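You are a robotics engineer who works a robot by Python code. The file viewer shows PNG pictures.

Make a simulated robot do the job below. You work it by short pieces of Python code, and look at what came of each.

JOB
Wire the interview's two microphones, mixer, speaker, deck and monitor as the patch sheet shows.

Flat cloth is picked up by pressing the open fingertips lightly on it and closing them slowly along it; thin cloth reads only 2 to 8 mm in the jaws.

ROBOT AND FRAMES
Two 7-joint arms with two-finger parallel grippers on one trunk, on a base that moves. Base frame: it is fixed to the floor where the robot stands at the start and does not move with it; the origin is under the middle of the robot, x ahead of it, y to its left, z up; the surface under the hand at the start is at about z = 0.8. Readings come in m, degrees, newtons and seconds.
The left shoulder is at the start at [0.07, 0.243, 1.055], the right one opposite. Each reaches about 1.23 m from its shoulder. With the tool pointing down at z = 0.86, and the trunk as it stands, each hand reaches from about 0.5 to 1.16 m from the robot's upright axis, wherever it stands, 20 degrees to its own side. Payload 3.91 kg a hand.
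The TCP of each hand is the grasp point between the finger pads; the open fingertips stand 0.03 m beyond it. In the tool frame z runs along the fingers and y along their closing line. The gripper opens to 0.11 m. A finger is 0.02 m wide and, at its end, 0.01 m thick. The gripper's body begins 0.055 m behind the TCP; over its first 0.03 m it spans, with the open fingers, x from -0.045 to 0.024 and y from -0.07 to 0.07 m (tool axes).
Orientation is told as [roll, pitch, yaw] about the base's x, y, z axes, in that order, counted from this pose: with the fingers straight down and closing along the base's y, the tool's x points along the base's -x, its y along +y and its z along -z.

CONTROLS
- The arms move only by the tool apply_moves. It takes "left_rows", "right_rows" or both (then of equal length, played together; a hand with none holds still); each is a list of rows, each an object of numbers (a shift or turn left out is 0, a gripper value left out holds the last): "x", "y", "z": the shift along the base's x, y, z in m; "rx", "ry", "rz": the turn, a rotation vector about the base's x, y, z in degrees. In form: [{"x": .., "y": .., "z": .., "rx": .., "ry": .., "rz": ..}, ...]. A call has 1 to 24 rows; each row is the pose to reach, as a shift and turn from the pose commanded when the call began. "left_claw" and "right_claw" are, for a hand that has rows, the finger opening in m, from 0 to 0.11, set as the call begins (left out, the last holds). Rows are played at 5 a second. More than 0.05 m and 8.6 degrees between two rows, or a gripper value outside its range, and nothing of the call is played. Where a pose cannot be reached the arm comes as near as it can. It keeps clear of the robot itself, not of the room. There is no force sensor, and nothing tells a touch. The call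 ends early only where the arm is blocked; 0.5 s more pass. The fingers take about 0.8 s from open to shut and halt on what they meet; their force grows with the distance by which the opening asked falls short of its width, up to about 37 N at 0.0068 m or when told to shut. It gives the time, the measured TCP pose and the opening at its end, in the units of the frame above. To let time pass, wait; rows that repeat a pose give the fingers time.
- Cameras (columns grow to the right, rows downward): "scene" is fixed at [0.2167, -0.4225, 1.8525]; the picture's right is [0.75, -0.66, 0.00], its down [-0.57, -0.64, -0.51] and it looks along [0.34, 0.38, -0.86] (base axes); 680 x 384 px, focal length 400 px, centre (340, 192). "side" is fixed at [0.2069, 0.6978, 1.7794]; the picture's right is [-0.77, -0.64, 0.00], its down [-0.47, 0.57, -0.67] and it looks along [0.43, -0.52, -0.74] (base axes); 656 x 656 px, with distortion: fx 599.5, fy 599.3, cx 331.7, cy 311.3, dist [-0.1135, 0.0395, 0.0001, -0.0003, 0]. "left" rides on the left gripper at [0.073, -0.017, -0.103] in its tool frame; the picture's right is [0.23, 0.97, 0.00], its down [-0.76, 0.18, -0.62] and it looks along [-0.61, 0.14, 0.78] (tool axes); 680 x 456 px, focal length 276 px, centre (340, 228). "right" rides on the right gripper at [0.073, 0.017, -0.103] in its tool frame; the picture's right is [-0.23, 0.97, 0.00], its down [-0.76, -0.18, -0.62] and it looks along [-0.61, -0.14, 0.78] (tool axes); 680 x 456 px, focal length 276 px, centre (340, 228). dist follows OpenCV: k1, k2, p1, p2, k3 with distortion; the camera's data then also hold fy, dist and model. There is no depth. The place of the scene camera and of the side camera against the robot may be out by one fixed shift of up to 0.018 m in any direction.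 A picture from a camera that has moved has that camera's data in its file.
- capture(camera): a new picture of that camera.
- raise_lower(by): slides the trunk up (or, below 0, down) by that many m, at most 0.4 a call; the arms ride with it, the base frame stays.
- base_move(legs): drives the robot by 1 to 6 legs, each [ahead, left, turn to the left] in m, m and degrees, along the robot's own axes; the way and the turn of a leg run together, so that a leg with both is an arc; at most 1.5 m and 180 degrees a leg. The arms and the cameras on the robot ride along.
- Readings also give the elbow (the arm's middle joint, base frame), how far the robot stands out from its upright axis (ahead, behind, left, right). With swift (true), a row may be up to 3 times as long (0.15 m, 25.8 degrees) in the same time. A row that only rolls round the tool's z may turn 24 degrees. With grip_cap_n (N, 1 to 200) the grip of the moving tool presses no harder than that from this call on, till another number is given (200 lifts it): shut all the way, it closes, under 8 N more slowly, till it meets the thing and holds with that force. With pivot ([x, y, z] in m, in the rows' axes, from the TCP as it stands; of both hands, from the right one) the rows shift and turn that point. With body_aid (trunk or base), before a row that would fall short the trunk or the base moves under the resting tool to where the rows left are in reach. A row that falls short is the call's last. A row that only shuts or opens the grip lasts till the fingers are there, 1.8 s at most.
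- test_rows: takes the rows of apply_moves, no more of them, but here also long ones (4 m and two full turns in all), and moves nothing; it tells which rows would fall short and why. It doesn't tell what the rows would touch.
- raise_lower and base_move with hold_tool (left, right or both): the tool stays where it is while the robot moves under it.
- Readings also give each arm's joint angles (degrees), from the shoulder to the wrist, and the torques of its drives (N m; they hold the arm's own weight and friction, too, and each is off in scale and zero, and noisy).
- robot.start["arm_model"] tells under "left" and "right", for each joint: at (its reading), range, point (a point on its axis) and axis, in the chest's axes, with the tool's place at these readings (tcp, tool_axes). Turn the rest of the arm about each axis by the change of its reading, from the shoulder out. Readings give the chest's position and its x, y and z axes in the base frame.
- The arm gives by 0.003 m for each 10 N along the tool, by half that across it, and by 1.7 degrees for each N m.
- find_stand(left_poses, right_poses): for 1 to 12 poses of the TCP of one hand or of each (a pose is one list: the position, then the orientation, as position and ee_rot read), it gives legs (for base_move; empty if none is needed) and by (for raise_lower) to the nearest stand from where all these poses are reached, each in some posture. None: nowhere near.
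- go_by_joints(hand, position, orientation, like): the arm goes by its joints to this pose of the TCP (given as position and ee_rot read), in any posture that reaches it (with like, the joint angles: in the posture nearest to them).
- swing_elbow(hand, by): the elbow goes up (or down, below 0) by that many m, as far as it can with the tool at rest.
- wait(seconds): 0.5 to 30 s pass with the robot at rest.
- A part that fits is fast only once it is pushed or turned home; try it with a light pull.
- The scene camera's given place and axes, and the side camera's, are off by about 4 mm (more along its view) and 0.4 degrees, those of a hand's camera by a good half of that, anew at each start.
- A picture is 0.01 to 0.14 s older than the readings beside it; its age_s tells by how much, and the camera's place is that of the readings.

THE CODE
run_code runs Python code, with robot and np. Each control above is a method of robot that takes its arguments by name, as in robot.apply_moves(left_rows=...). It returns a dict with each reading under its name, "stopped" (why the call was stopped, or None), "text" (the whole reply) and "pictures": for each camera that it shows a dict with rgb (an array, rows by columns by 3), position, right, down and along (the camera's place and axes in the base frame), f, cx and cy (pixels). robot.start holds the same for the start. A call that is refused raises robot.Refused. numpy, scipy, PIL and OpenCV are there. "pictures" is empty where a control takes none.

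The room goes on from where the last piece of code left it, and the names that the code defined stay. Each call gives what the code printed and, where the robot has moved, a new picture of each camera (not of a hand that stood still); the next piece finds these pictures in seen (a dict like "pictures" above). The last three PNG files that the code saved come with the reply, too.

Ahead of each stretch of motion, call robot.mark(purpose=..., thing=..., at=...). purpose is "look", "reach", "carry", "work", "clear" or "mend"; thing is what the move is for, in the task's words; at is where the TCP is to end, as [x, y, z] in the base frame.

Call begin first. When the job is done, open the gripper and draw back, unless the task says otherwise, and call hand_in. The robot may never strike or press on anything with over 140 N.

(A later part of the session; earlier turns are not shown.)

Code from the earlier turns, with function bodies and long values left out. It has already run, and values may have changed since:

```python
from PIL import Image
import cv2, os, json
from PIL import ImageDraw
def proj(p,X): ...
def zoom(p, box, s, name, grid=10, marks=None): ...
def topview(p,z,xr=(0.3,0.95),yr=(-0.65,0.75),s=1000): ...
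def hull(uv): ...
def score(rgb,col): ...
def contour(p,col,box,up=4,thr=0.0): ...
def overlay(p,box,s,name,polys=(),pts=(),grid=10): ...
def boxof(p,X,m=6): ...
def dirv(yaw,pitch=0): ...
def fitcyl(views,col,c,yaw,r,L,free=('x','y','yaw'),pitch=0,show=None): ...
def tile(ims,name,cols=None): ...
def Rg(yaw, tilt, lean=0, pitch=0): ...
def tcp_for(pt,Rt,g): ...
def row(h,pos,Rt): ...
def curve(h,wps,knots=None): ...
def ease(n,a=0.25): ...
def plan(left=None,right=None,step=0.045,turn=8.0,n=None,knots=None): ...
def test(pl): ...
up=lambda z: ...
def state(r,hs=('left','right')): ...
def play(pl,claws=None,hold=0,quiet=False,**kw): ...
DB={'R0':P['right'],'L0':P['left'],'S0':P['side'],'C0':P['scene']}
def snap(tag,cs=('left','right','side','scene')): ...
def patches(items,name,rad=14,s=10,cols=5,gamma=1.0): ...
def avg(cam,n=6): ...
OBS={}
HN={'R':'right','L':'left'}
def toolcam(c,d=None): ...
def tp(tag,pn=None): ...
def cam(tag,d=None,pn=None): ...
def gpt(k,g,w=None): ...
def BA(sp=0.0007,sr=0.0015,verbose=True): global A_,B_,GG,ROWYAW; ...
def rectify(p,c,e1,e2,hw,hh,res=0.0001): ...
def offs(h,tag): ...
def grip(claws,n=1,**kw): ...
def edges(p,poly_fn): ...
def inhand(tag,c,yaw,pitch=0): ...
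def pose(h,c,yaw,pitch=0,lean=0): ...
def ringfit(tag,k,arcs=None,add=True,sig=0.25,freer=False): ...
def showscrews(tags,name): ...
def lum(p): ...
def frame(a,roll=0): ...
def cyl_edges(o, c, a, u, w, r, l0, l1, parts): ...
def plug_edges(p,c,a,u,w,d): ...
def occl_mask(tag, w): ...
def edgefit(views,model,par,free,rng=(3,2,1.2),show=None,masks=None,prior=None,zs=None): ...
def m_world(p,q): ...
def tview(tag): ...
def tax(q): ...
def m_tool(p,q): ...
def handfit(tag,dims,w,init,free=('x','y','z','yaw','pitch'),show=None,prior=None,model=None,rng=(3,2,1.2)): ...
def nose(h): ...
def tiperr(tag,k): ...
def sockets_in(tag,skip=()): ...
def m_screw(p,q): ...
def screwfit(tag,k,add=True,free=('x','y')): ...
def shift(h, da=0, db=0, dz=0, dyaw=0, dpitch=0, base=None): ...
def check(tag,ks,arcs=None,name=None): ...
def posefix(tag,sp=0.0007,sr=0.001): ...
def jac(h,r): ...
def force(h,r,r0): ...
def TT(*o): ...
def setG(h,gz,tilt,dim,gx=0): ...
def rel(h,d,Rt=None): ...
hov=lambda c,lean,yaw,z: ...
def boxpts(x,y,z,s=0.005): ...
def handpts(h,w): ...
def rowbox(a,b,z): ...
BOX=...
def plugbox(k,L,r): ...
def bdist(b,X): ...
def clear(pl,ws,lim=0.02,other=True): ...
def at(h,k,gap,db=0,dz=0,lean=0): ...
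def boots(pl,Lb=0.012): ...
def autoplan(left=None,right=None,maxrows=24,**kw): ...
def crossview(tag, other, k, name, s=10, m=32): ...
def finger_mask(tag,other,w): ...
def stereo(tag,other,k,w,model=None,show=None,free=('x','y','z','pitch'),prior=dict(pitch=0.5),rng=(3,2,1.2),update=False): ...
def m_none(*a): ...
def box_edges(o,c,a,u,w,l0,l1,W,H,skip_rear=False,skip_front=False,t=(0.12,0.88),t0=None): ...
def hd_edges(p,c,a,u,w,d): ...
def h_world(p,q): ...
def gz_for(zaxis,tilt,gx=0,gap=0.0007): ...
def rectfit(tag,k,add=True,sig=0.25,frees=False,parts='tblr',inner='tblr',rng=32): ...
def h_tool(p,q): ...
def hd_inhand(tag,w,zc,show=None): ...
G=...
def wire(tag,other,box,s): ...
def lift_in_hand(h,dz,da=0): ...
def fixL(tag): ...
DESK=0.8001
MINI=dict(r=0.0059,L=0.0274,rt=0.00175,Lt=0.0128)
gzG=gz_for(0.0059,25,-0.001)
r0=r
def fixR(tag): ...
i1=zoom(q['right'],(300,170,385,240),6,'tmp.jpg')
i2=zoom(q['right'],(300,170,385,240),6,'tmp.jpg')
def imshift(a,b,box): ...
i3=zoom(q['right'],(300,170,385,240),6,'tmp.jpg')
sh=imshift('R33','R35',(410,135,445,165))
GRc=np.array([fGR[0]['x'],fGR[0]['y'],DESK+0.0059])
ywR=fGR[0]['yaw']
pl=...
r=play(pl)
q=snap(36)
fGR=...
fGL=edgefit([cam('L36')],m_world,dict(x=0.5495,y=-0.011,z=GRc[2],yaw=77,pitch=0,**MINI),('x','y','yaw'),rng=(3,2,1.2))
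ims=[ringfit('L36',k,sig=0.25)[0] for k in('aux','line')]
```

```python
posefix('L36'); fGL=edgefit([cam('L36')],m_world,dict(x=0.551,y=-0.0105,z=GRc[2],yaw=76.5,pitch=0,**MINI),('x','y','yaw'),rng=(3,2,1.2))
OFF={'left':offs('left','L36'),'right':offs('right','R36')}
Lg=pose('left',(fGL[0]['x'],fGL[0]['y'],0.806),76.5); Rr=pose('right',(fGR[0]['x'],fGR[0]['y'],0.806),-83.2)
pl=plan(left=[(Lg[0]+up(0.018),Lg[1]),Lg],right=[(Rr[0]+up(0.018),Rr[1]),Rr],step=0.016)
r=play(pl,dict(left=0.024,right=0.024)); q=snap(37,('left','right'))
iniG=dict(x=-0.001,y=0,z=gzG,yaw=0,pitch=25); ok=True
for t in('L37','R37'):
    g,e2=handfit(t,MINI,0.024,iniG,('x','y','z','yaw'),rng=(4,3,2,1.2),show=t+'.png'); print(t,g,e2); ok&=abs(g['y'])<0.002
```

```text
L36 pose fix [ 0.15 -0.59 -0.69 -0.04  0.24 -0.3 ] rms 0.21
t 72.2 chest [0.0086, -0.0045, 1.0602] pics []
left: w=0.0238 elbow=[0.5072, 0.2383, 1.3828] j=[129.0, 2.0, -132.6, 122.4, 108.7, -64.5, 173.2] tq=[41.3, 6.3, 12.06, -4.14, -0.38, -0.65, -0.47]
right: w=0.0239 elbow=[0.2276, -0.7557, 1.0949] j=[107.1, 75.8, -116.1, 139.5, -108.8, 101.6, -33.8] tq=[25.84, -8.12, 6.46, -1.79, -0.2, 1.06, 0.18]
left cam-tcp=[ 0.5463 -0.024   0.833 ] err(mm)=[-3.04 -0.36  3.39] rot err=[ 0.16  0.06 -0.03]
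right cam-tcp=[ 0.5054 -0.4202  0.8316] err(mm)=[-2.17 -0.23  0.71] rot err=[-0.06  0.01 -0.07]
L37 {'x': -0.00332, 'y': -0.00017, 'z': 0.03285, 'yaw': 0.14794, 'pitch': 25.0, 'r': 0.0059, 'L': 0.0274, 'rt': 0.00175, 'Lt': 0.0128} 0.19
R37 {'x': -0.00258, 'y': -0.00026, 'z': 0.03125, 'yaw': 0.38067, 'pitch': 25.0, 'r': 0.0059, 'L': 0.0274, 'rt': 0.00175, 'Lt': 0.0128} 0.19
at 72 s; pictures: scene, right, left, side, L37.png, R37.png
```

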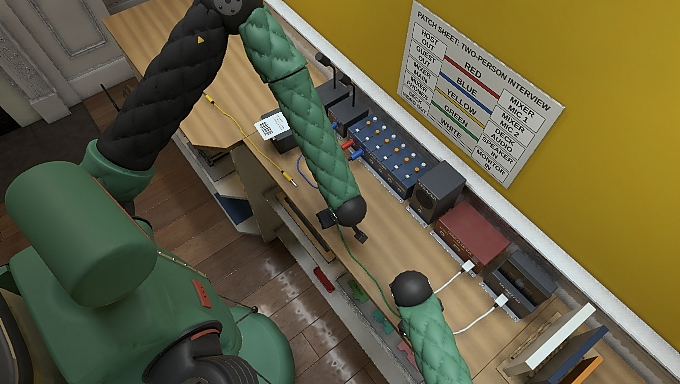

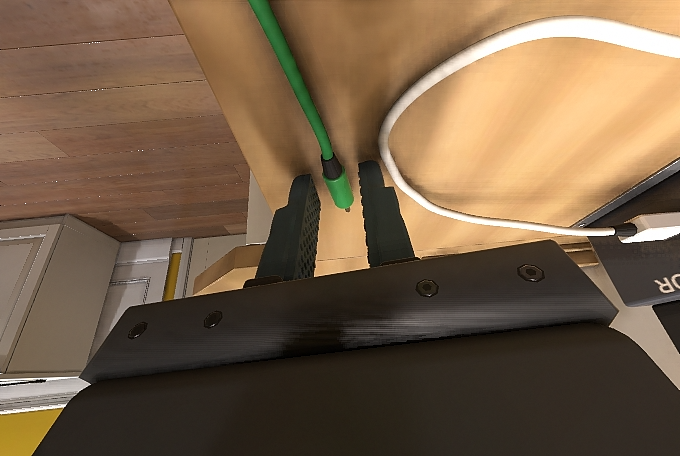

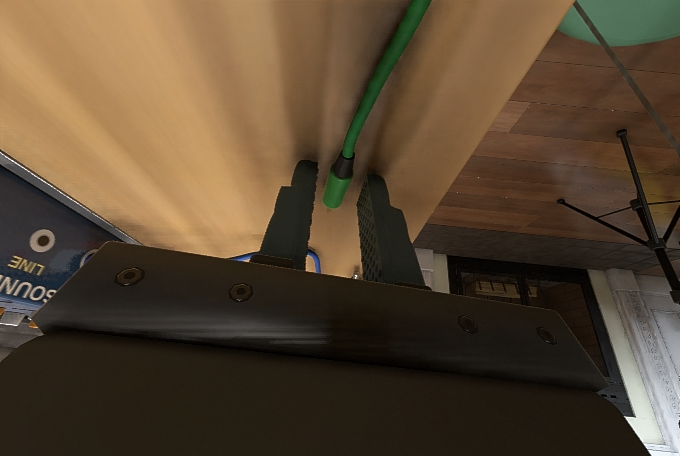

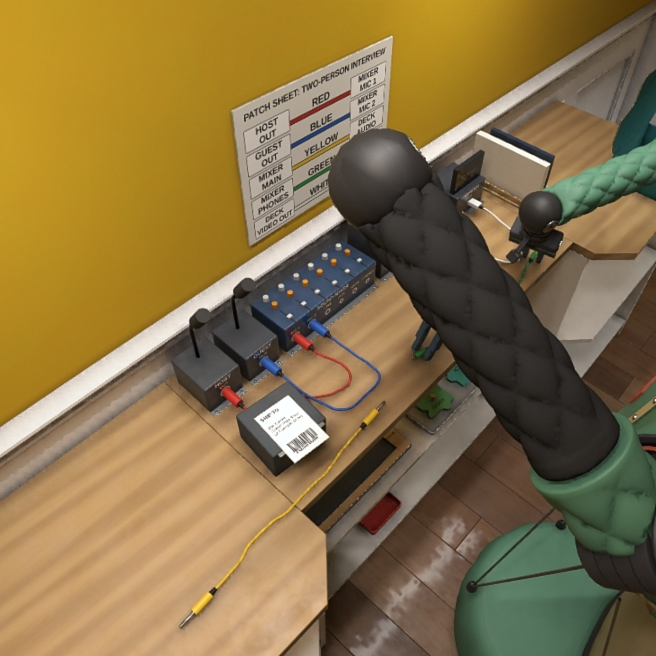

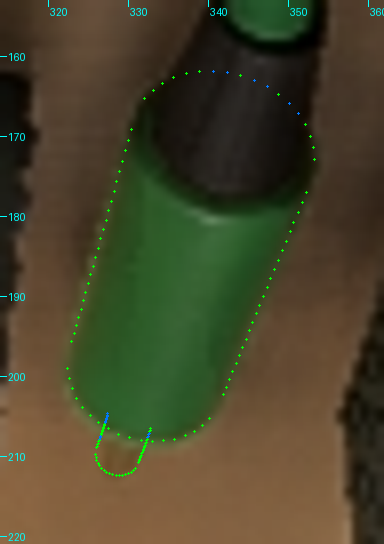

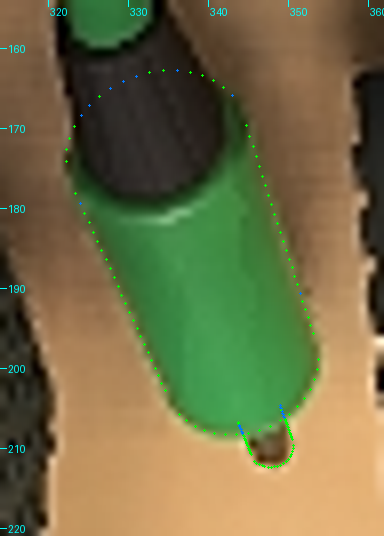

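```python
r=play({'left':[rel('left',[0,0,-0.0014])]*3,'right':[rel('right',[0,0,-0.0007])]*3},dict(left=0.0,right=0.0)); q=snap(38,('left','right'))
tile([zoom(q['left'],(290,130,390,240),7,'tmp.jpg'),zoom(q['right'],(290,130,390,240),7,'tmp.jpg')],'a.png')
for t,h in(('L38','left'),('R38','right')):
    tt,Rt=tp(t); g=np.array([-0.001,0,0.0286])
    for it in range(2):
        f,e=handfit(t,MINI,r[h+'_gripper_width'],dict(x=g[0],y=0,z=g[2],yaw=0,pitch=25),('x','y'))
        g=np.array([f['x'],f['y'],f['z']]); d=g-toolcam(t[0])['position']; g=g+d*(0.806-(tt+Rt@g)[2])/(Rt@d)[2]
    print(t,g); G[h]=(np.array([g[0],0,g[2]]),G[h][1])
```

```text
t 72.8 chest [0.0084, -0.0042, 1.0602] pics []
left: w=0.0102 elbow=[0.5055, 0.2338, 1.3816] j=[129.0, 1.9, -132.6, 122.3, 108.7, -64.6, 173.4] tq=[38.99, 5.03, 10.8, -1.56, 0.1, -0.28, -0.5]
right: w=0.01 elbow=[0.2276, -0.7557, 1.0949] j=[107.0, 75.8, -116.2, 139.4, -108.9, 101.5, -33.9] tq=[27.6, -7.21, 7.11, -0.03, -0.39, 0.96, 0.2]
left cam-tcp=[ 0.5464 -0.0243  0.8321] err(mm)=[-2.93 -0.7   3.87] rot err=[ 0.19 -0.05  0.12]
right cam-tcp=[ 0.5063 -0.42    0.8312] err(mm)=[-1.19 -0.04  0.96] rot err=[ 0.02  0.08 -0.1 ]
L38 [-0.0017  0.0003  0.0296]
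R38 [-0.0013  0.0001  0.0284]
at 73 s; pictures: scene, right, left, side, a.png
```

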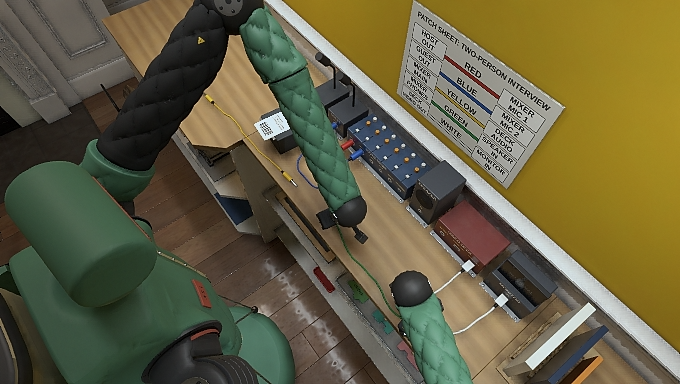

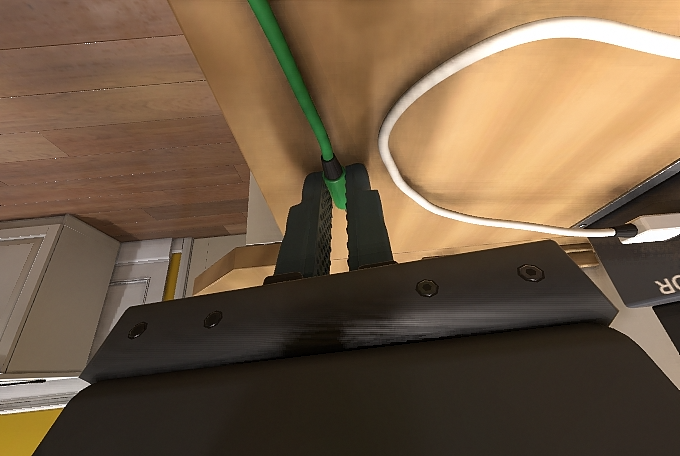

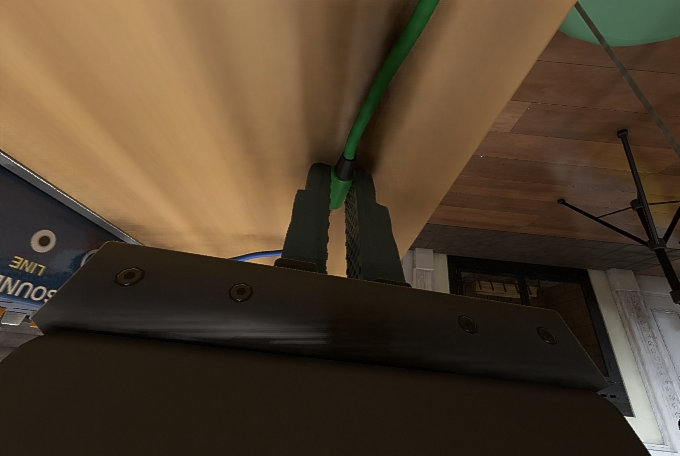

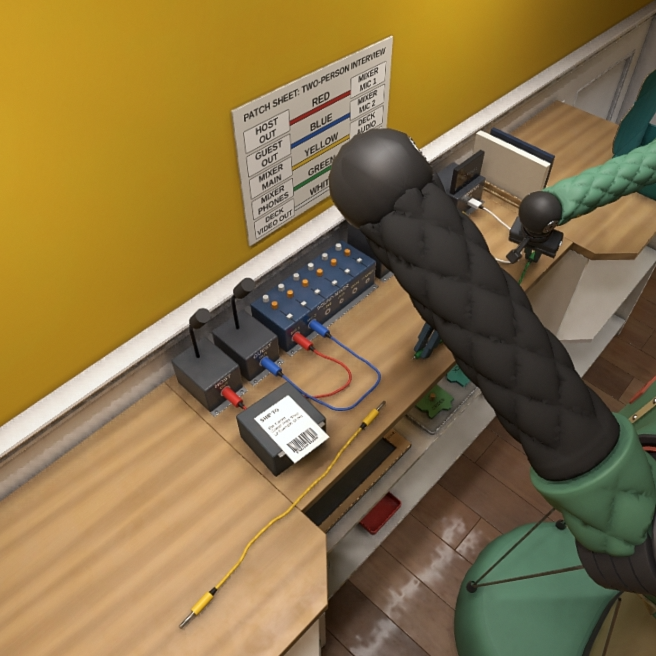

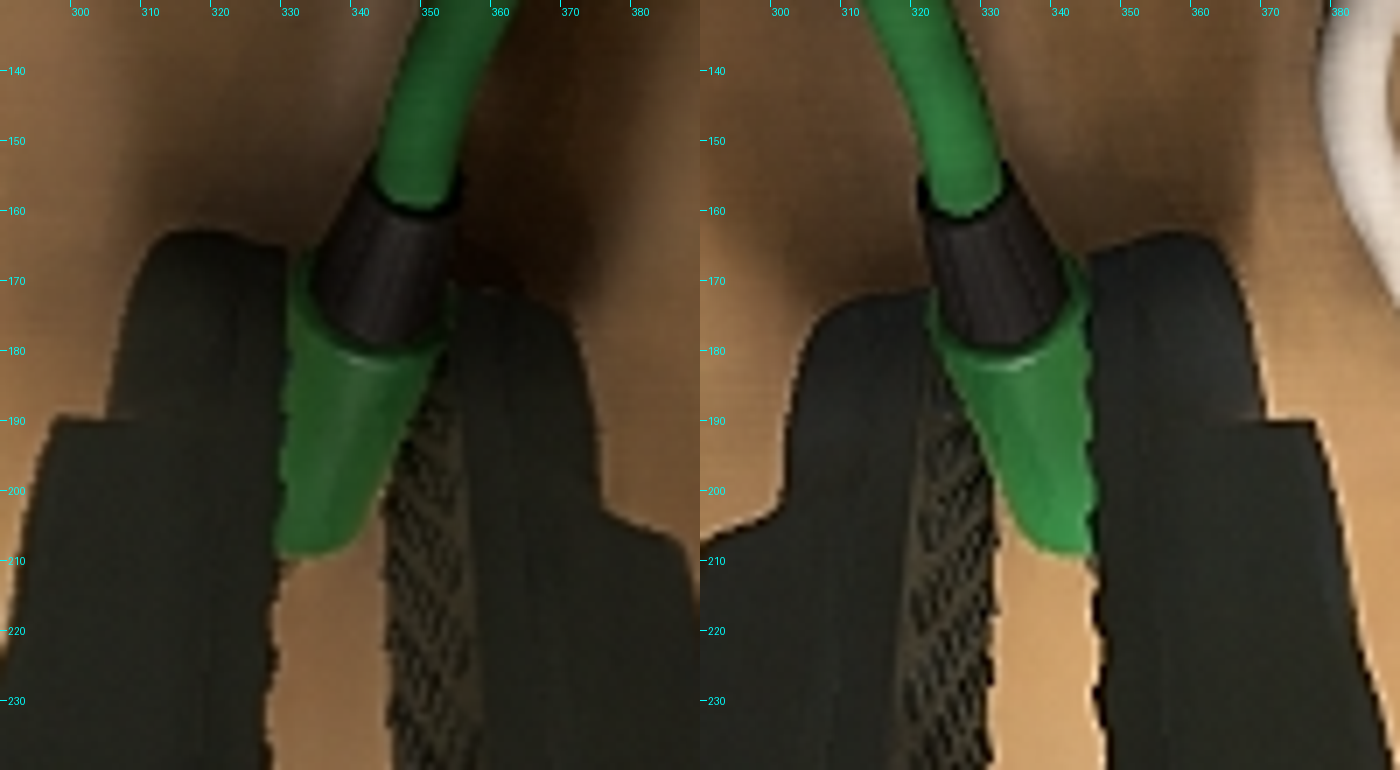

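```python
MINI['r']=0.0058; DIM={'left':MINI,'right':MINI}
G={'left':(np.array([-0.0013,0,0.0288]),tax(dict(pitch=25,yaw=0))),'right':(np.array([-0.0013,0,0.0284]),tax(dict(pitch=25,yaw=0)))}
OFF={'left':np.array([-0.0022,-0.001,0.002]),'right':np.array([-0.001,-0.0002,0.0006])}
Lp=at('left','phones',0.006); Rw=at('right','speaker',0.012,db=-0.05)
pl=autoplan(left=[pose('left',(0.562,-0.015,0.832),70),pose('left',(0.64,-0.05,0.842),32),at('left','phones',0.025,db=0.006,dz=0.003),Lp],
            right=[pose('right',(0.512,-0.415,0.838),-78),pose('right',(0.60,-0.30,0.848),-40),at('right','speaker',0.034,db=-0.056,dz=0.003),Rw],step=0.04,turn=7.5)
print(len(pl['left']),test(pl)); boots(pl,0.011); clear(pl,dict(left=0.01,right=0.01))
clear({'left':[at('left','phones',-0.014)],'right':[Rw]},dict(left=0.024,right=0.01)); clear({'right':[at('right','speaker',-0.014)]},dict(left=0.024,right=0.024))
robot.mark(purpose='carry',thing='green cable to mixer phones and speaker in',at=Lp[0].tolist())
r=play(pl); q=snap(39); r0=r
print(sockets_in('R39'),sockets_in('L39'))
showscrews(['R39','L39'],'b.png')
```

```text
19 every row is in reach
boot to boot [0.372, 0.365, 0.354, 0.339, 0.319, 0.298, 0.277, 0.257, 0.239, 0.224, 0.211, 0.2, 0.189, 0.179, 0.169, 0.159, 0.15, 0.143, 0.139]
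clearances mm (row): {'left finger desk': (np.float64(6.6), 0), 'right finger desk': (np.float64(8.4), 0), 'hands': (np.float64(17.9), 18)}
clearances mm (row): {'left finger mixer': (np.float64(5.3), 0), 'left body speaker': (np.float64(9.3), 0), 'hands': (np.float64(17.8), 0)}
clearances mm (row): {'right finger speaker': (np.float64(5.2), 0), 'right body speaker': (np.float64(9.2), 0), 'hands': (np.float64(14.8), 0)}
t 77.2 chest [0.0105, -0.0043, 1.0643] pics []
left: w=0.0102 elbow=[0.535, 0.3176, 1.3345] j=[122.8, 10.8, -128.6, 113.8, 80.1, -51.7, 100.9] tq=[46.47, 2.81, 14.6, -4.76, -0.46, -0.26, -0.57]
right: w=0.01 elbow=[0.4042, -0.6648, 1.1423] j=[105.7, 54.7, -111.7, 127.3, -113.8, 72.2, -98.7] tq=[46.63, -5.58, 8.3, -2.25, -0.58, 0.36, 0.11]
left cam-tcp=[ 0.7031 -0.0867  0.8575] err(mm)=[-3.11 -1.23  1.97] rot err=[ 0.04 -0.22  0.17]
right cam-tcp=[ 0.6888 -0.2243  0.8581] err(mm)=[-1.45 -1.09  1.5 ] rot err=[ 0.12  0.02 -0.13]
[('main', array([659., 160.])), ('phones', array([578., 176.])), ('speaker', array([429., 204.])), ('audio', array([295., 229.]))] [('mic1', array([618., 271.])), ('mic2', array([563., 261.])), ('line', array([506., 250.])), ('aux', array([451., 239.])), ('main', array([391., 228.])), ('phones', array([328., 216.])), ('speaker', array([183., 189.]))]
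at 77 s; pictures: scene, right, left, side, b.png
```

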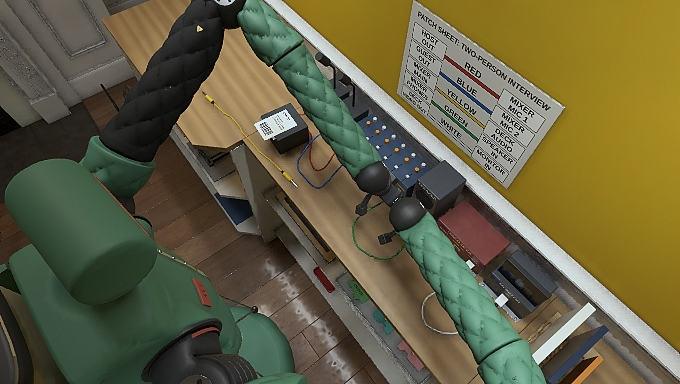

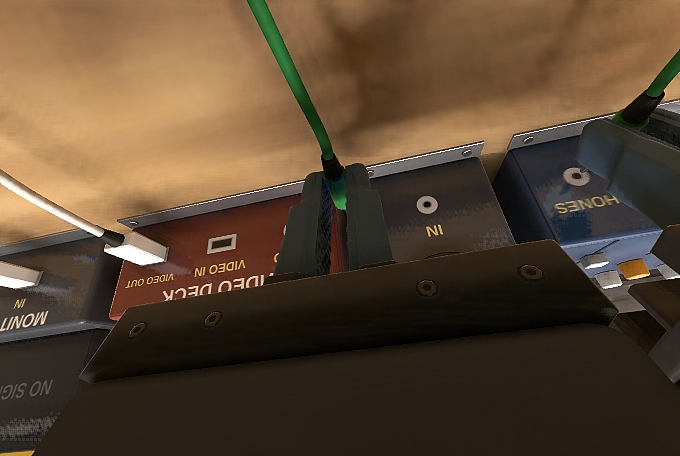

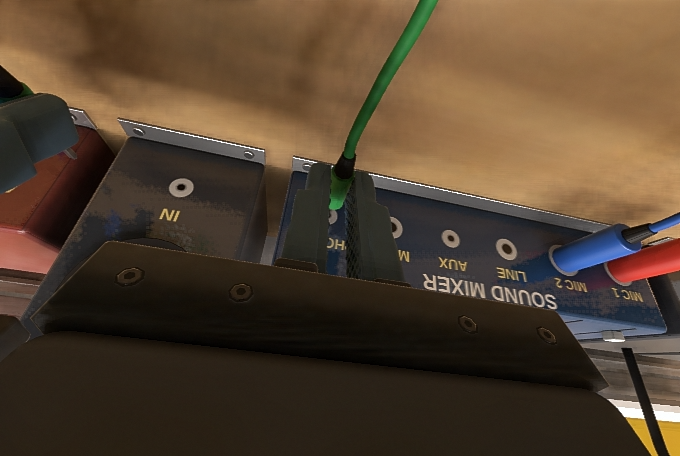

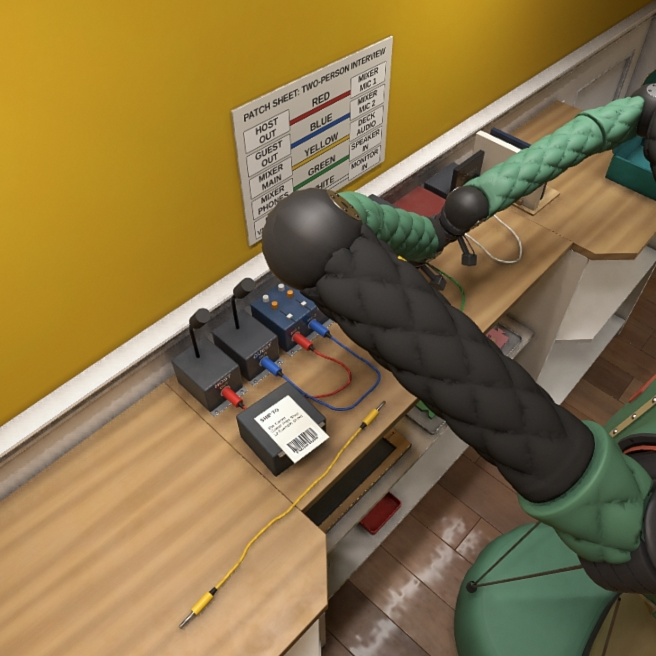

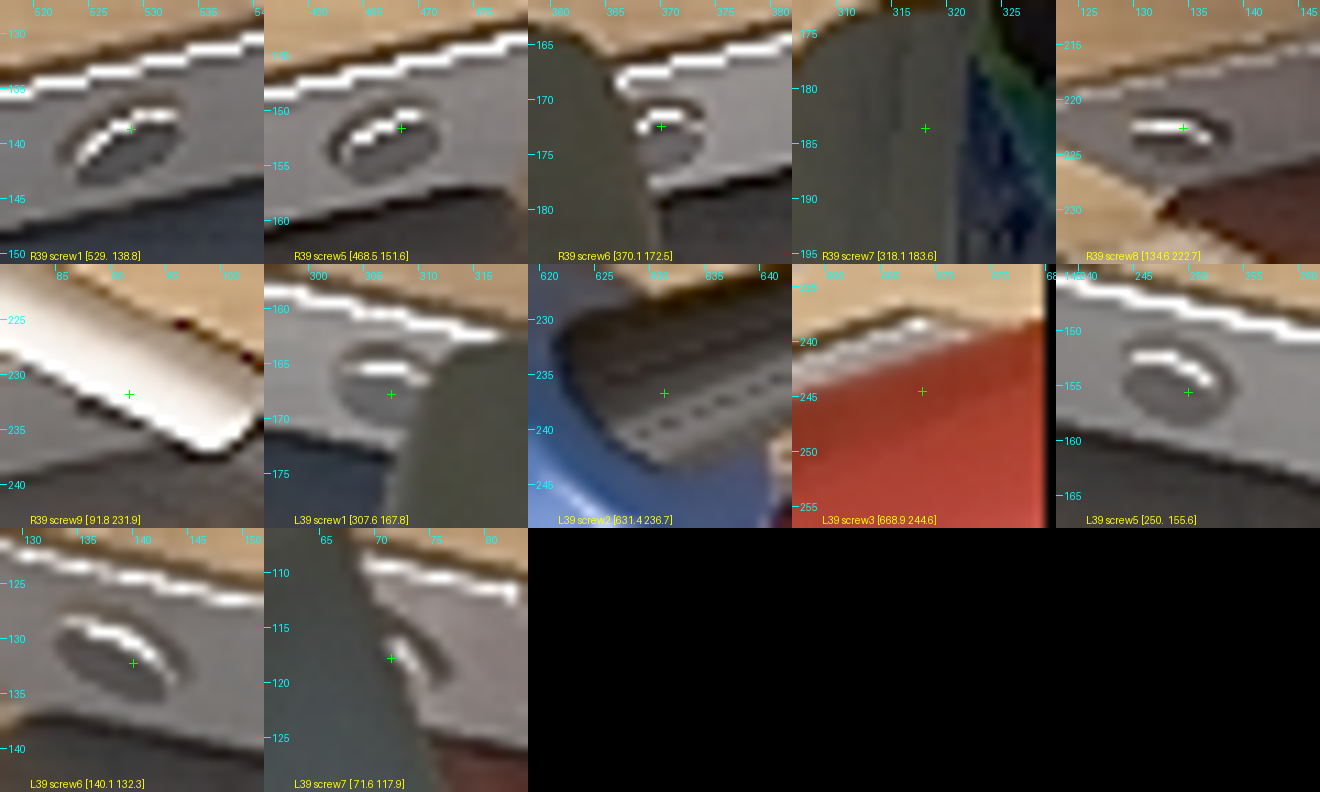

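```python
for k,v in {('R39','screw1'):(527.7,139.7),('R39','screw5'):(466.9,152.7),('R39','screw8'):(134.3,223.3),('L39','screw5'):(249.2,154.7),('L39','screw6'):(138.9,131.2),('L39','screw1'):(307.3,167.2)}.items(): OBS[k]=(*v,0.4)
ims=check('R39',['speaker'],{'phones':[(-60,170)]})+[rectfit('R39','vin',sig=0.2)[0]]+check('L39',['speaker','aux','line'],{'phones':[(90,200)]})
tile(ims,'a.png',4)
posefix('R39'); posefix('L39'); tiperr('L39','phones'); tiperr('R39','speaker')
def cylwire(tag,other,box,s,gam=0.7):
    h=HN[other[0]]; t,Rt=tp(other); g,a=G[h]; c=t+Rt@g; aw,u,w=frame(Rt@a); p=cam(tag); d=DIM[h]
    im=zoom(p,box,s,'tmp.jpg',5); im=Image.fromarray((255*(np.array(im)/255.)**gam).astype(np.uint8)); dr=ImageDraw.Draw(im)
    hl=d['L']/2
    for l in cyl_edges(p['position'],c,aw,u,w,d['r'],-hl,hl,'sfrR')+cyl_edges(p['position'],c,aw,u,w,d['rt'],hl,hl+d['Lt'],'sf'):
        for x in proj(p,l)[::2]: x=(x-box[:2])*s; dr.ellipse([x[0]-1,x[1]-1,x[0]+1,x[1]+1],fill=(255,0,255))
    return im
tile([cylwire('R39','L39',(560,85,670,195),8),cylwire('L39','L39',(310,145,370,235),10)],'b.png')
tile([cylwire('L39','R39',(0,60,100,170),8),cylwire('R39','R39',(305,145,365,235),10)],'c.png')
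```

```text
R39 pose fix [-0.24  0.87 -0.1  -0.48  0.18 -0.35] rms 0.7
L39 pose fix [ 1.03  0.42  0.04  0.12  0.14 -0.06] rms 0.79
L39 phones: tip along -5.80 left 0.34 up 0.16 mm; axis yaw 0.17 pitch 0.21
R39 speaker: tip along -12.71 left -50.12 up 0.77 mm; axis yaw -0.15 pitch -0.04
at 77 s; pictures: a.png, b.png, c.png
```

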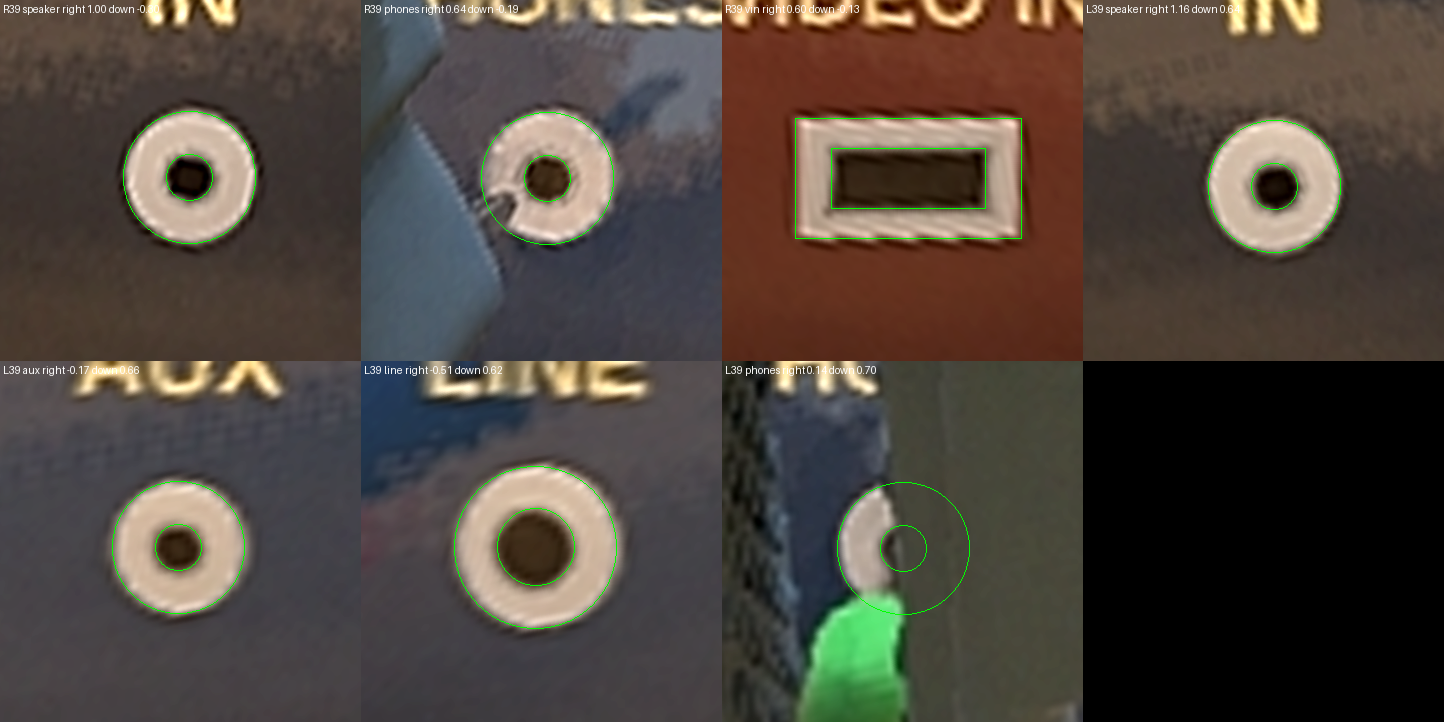

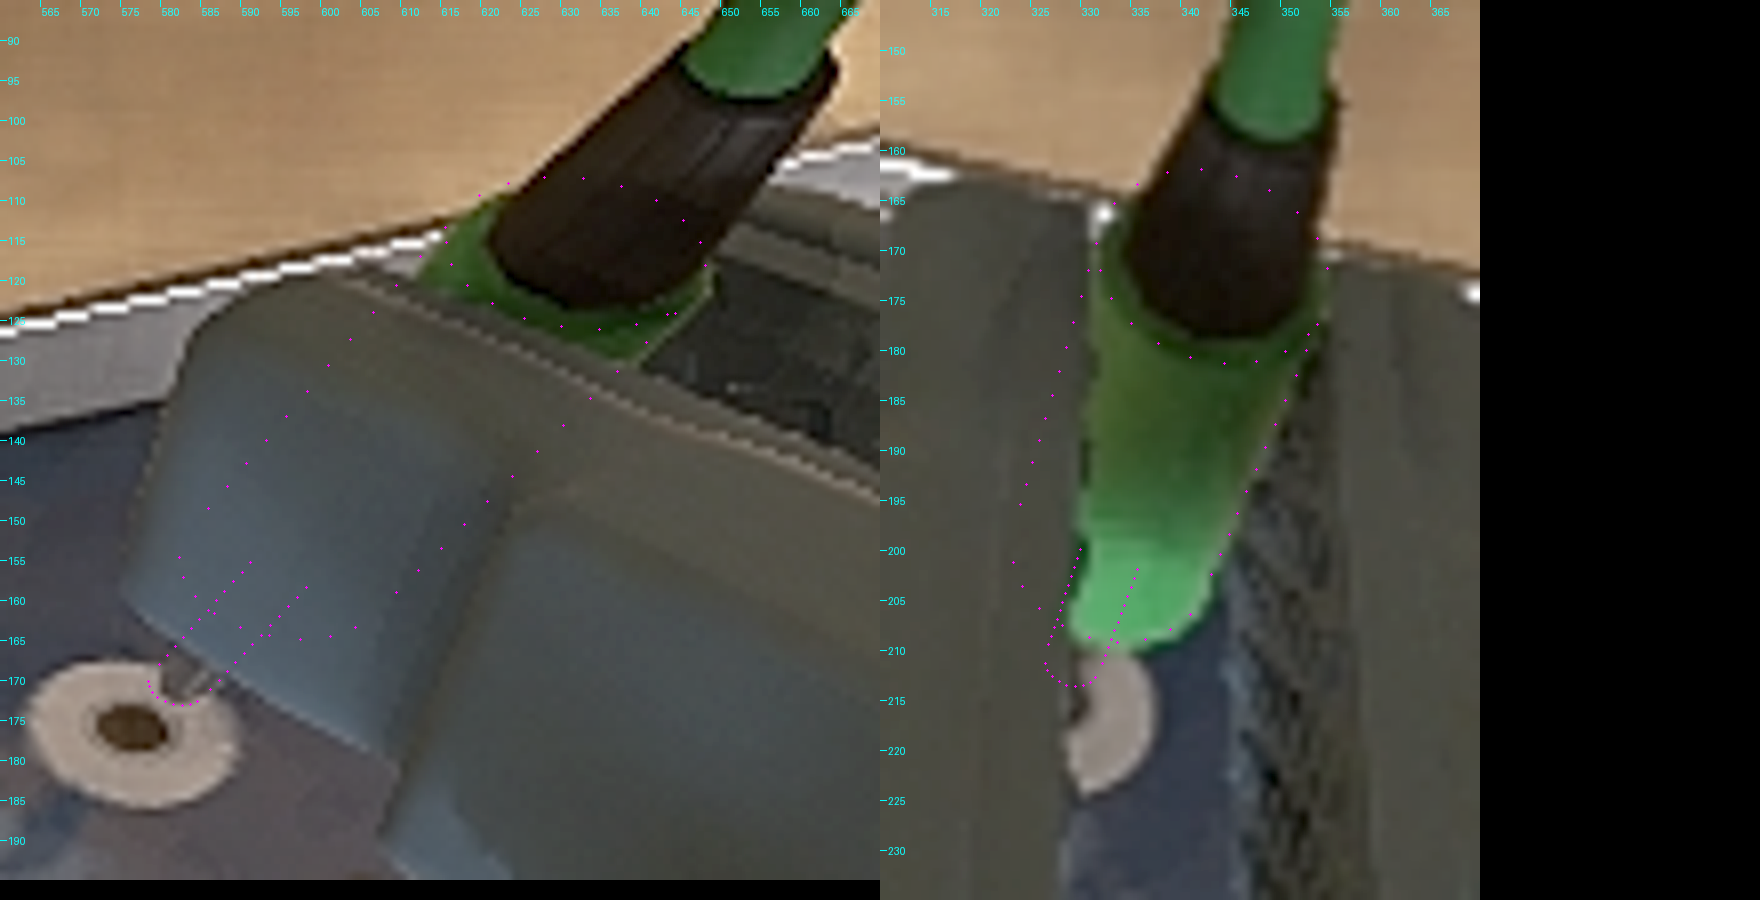

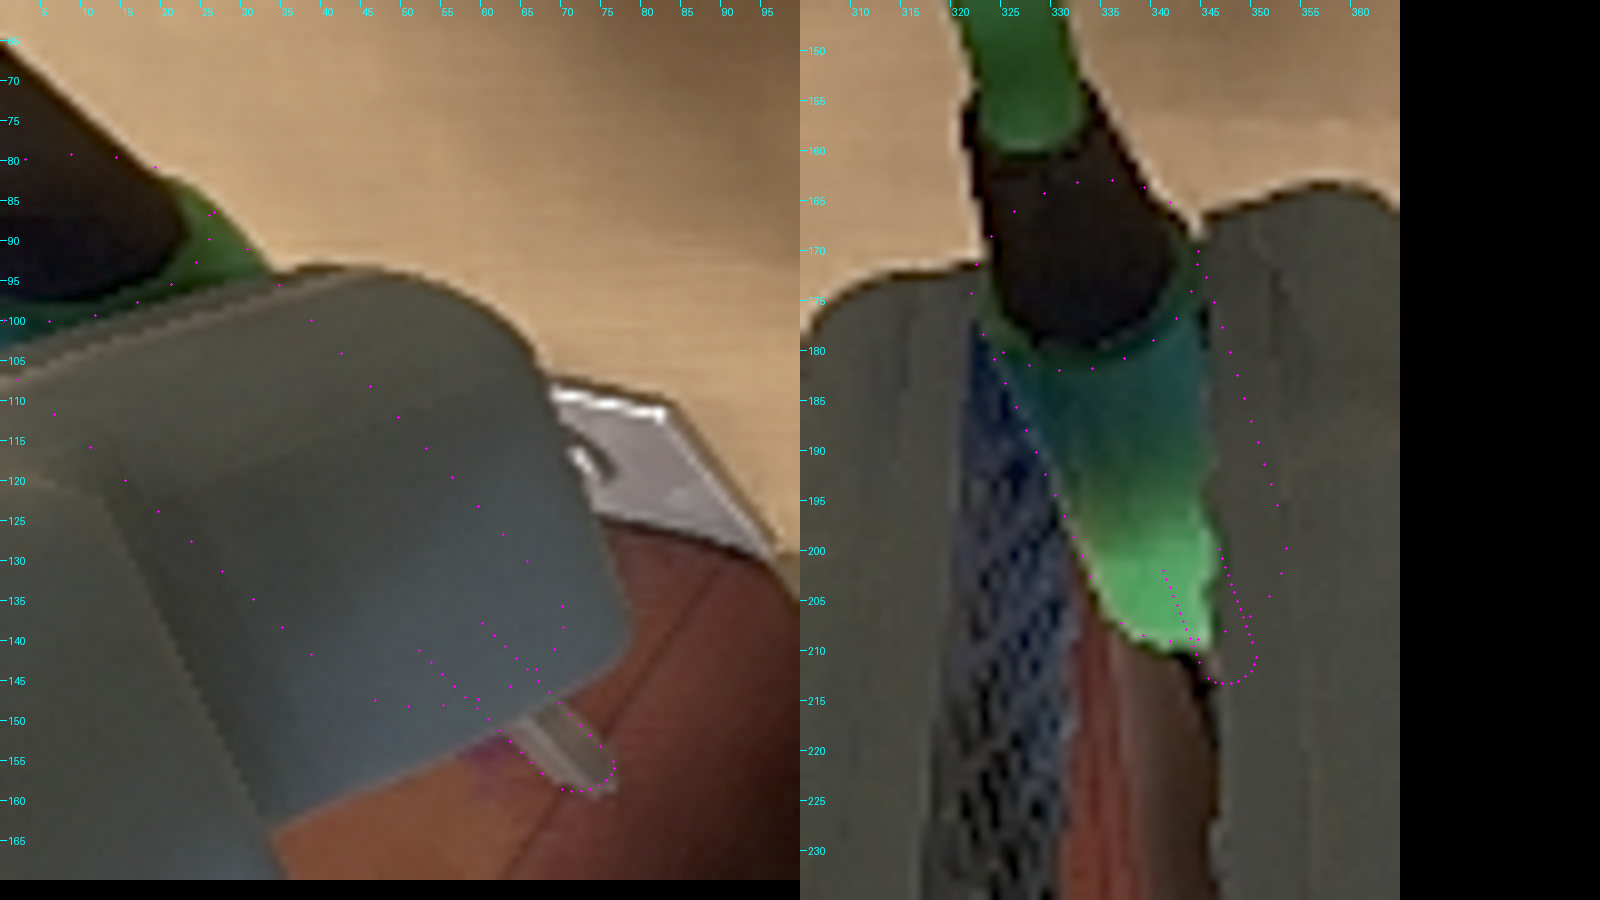

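```python
robot.mark(purpose='work',thing='green cable into mixer phones',at=shift('left',0.019)[0].tolist())
L_a=shift('left',0.0025,-0.0003,-0.0003,-0.15,-0.1)
r=play({'left':[L_a]+[shift('left',d,base=L_a) for d in(0.0015,0.0038,0.0062,0.0088)]},quiet=True); q=snap(40,('left','right')); print(force('left',r,r0))
def fixL(tag): 
    ims=check(tag,['speaker','aux','line']); posefix(tag); return ims
fixL('L40'); tiperr('L40','phones')
tile([zoom(q['right'],(555,130,625,200),9,'tmp.jpg'),zoom(q['left'],(310,165,370,235),9,'tmp.jpg')],'a.png')
```

```text
left cam-tcp=[ 0.7145 -0.0859  0.8569] err(mm)=[-2.94  0.46  1.59] rot err=[ 0.08 -0.05 -0.13]
right cam-tcp=[ 0.6891 -0.2243  0.8579] err(mm)=[-1.19 -1.11  1.24] rot err=[ 0.11  0.05 -0.14]
[-0.2  1.7  1.6]
L40 pose fix [ 1.1  -0.92  0.2   0.46 -0.09 -0.55] rms 0.21
L40 phones: tip along 5.64 left 0.20 up -0.48 mm; axis yaw -0.31 pitch -0.05
at 79 s; pictures: scene, left, side, a.png
```

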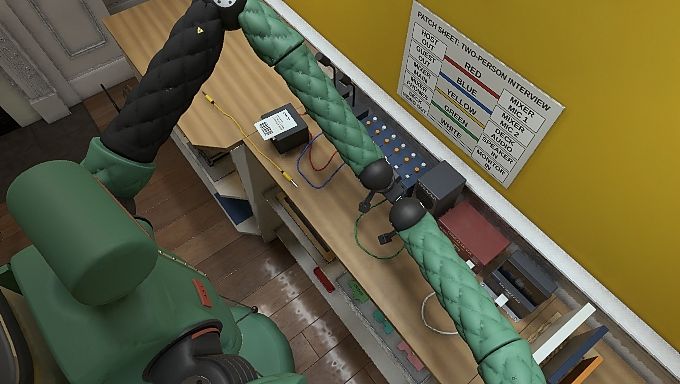

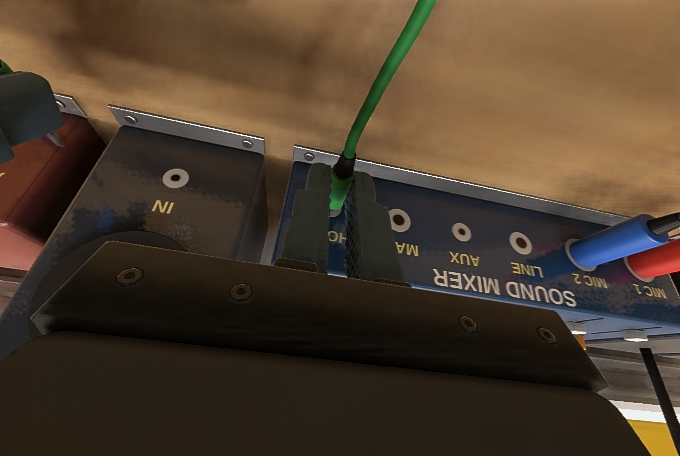

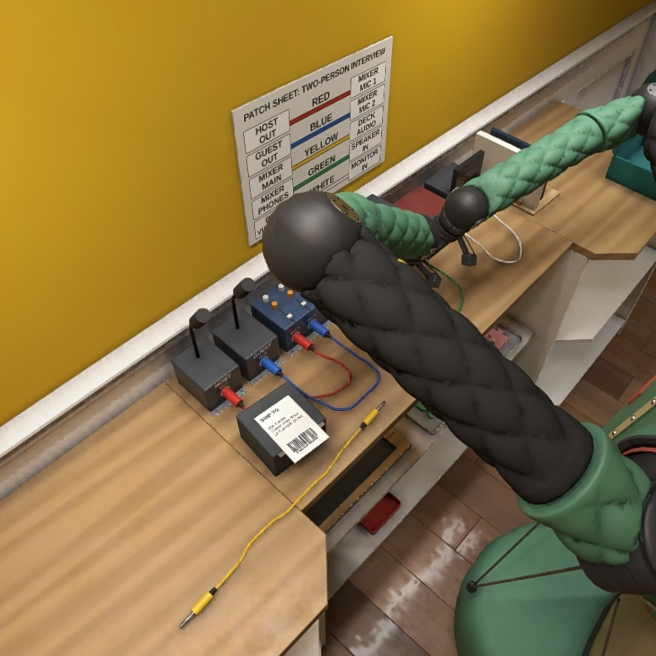

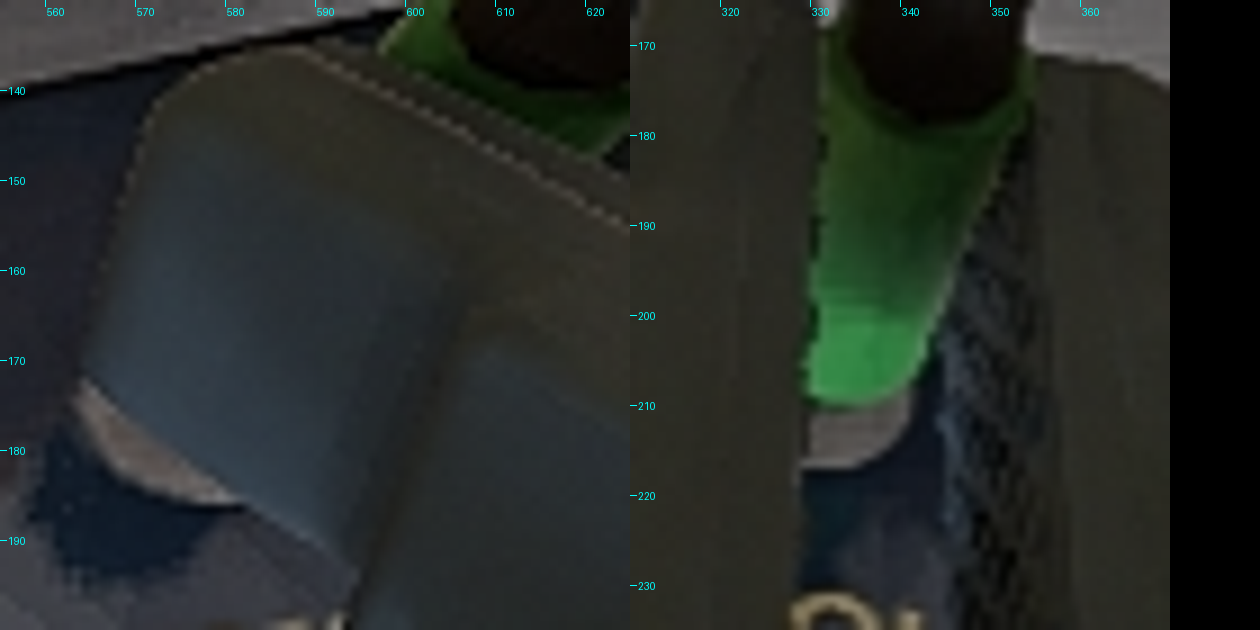

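```python
r=play({'left':[shift('left',d) for d in(0.003,0.007,0.0105,0.013)]},quiet=True); q=snap(41,('left','right')); print(force('left',r,r0)); fixL('L41'); e1=tiperr('L41','phones'); i1=zoom(q['left'],(310,165,370,235),8,'tmp.jpg')
r=play({'left':[shift('left',0.002)]},quiet=True); q=snap(42,('left',)); print(force('left',r,r0)); fixL('L42'); e2=tiperr('L42','phones'); i2=zoom(q['left'],(310,165,370,235),8,'tmp.jpg')
tile([i1,i2],'a.png')
```

```text
left cam-tcp=[ 0.7205 -0.0876  0.8595] err(mm)=[-10.    -0.43   4.13] rot err=[0.39 0.63 0.09]
right cam-tcp=[ 0.6883 -0.2244  0.8583] err(mm)=[-1.94 -1.2   1.73] rot err=[ 0.12  0.01 -0.13]
[14.3 -2.8  0.3]
L41 pose fix [ 2.88 -0.01 -1.93 -0.25  0.01 -0.05] rms 0.22
L41 phones: tip along 13.05 left 0.16 up -0.55 mm; axis yaw -0.06 pitch -0.75
left cam-tcp=[ 0.7209 -0.0876  0.859 ] err(mm)=[-11.54  -0.29   3.69] rot err=[0.33 0.85 0.03]
[21.1 -0.6 -0.5]
L42 pose fix [ 2.48  0.15 -1.37  0.34 -0.03 -0.23] rms 0.25
L42 phones: tip along 13.00 left 0.27 up -0.58 mm; axis yaw -0.13 pitch -0.97
at 80 s; pictures: scene, left, side, a.png
```

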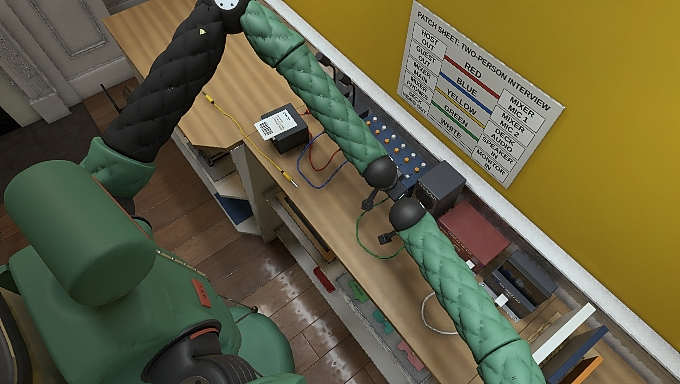

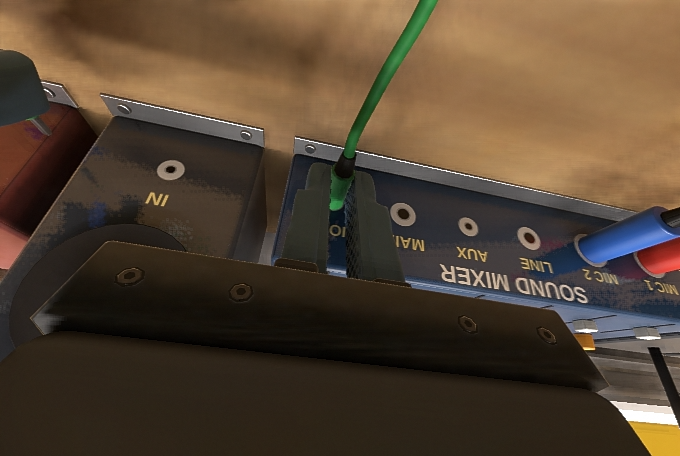

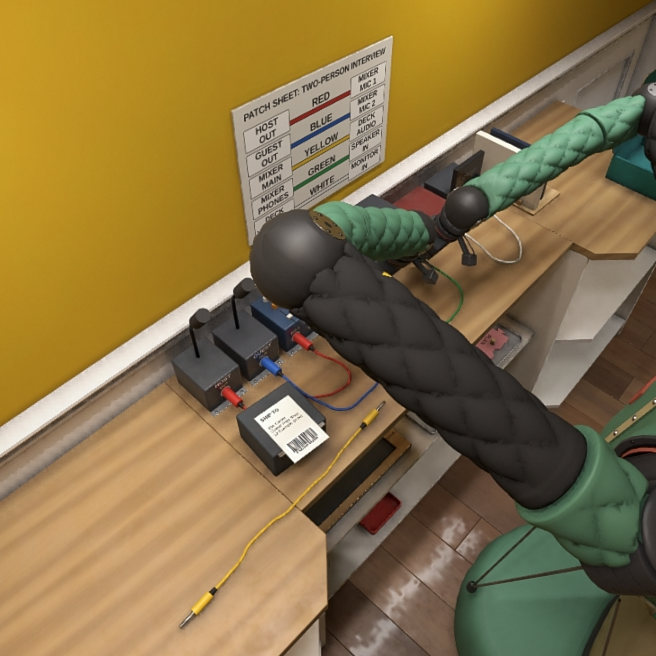

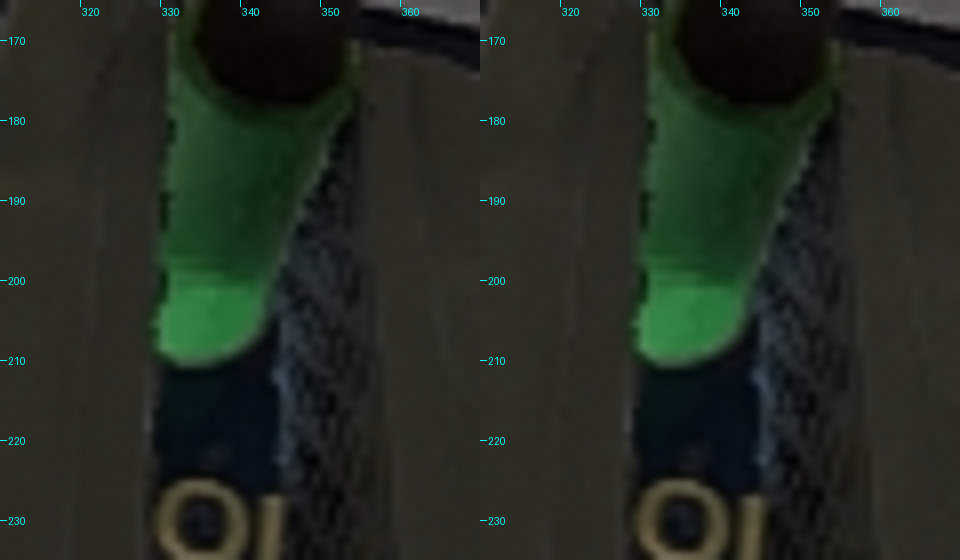

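```python
r=play({'left':[shift('left',-0.005),shift('left',-0.0098)]},quiet=True); q=snap(43); print(force('left',r,r0)); fixL('L43'); tiperr('L43','phones')
print('paper',TT(('C0',254,124.7),('S1',296,463)),TT(('C0',264.3,140.2),('S1',328.3,437.3)))
JACK=dict(r=0.0069,L=0.033,rt=0.0032,Lt=0.028)
fYL=edgefit([cam('L1')],m_world,dict(x=0.527,y=0.618,z=0.8073,yaw=86.3,pitch=0,**JACK),('x','y','yaw','L','Lt'),rng=(4,3,2,1.2),show='a.png',zs=8); print(fYL)
fYR=edgefit([cam('S43'),cam('C43')],m_world,dict(x=0.537,y=0.177,z=0.8073,yaw=-93.7,pitch=0,**JACK),('x','y','yaw'),rng=(2,1.2),show='b.png',zs=10); print(fYR)
zoom(DB['S43'],(140,380,420,650),4,'c.png')
```

```text
left cam-tcp=[ 0.7224 -0.0877  0.8575] err(mm)=[-0.24 -1.01  2.12] rot err=[ 0.15 -0.17  0.08]
right cam-tcp=[ 0.6909 -0.2239  0.8554] err(mm)=[ 0.66 -0.71 -1.22] rot err=[ 0.13  0.19 -0.15]
[-5.2  0.4 -1.2]
L43 pose fix [ 0.51  0.23 -0.4   0.6  -0.04 -0.41] rms 0.22
L43 phones: tip along 13.02 left 0.21 up -0.47 mm; axis yaw -0.09 pitch 0.06
paper (array([0.5549, 0.3635, 0.8745]), [[-0.1, 0.2], [-0.3, -0.3]]) (array([0.5438, 0.292 , 0.8755]), [[0.1, -0.1], [0.1, 0.1]])
({'x': 0.52814, 'y': 0.61855, 'z': 0.8073, 'yaw': 90.29777, 'pitch': 0.0, 'r': 0.0069, 'L': 0.02927, 'rt': 0.0032, 'Lt': 0.02776}, 0.11)
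({'x': 0.53821, 'y': 0.17787, 'z': 0.8073, 'yaw': -91.88988, 'pitch': 0.0, 'r': 0.0069, 'L': 0.033, 'rt': 0.0032, 'Lt': 0.028}, 0.43)
at 81 s; pictures: scene, side, a.png, b.png, c.png
```

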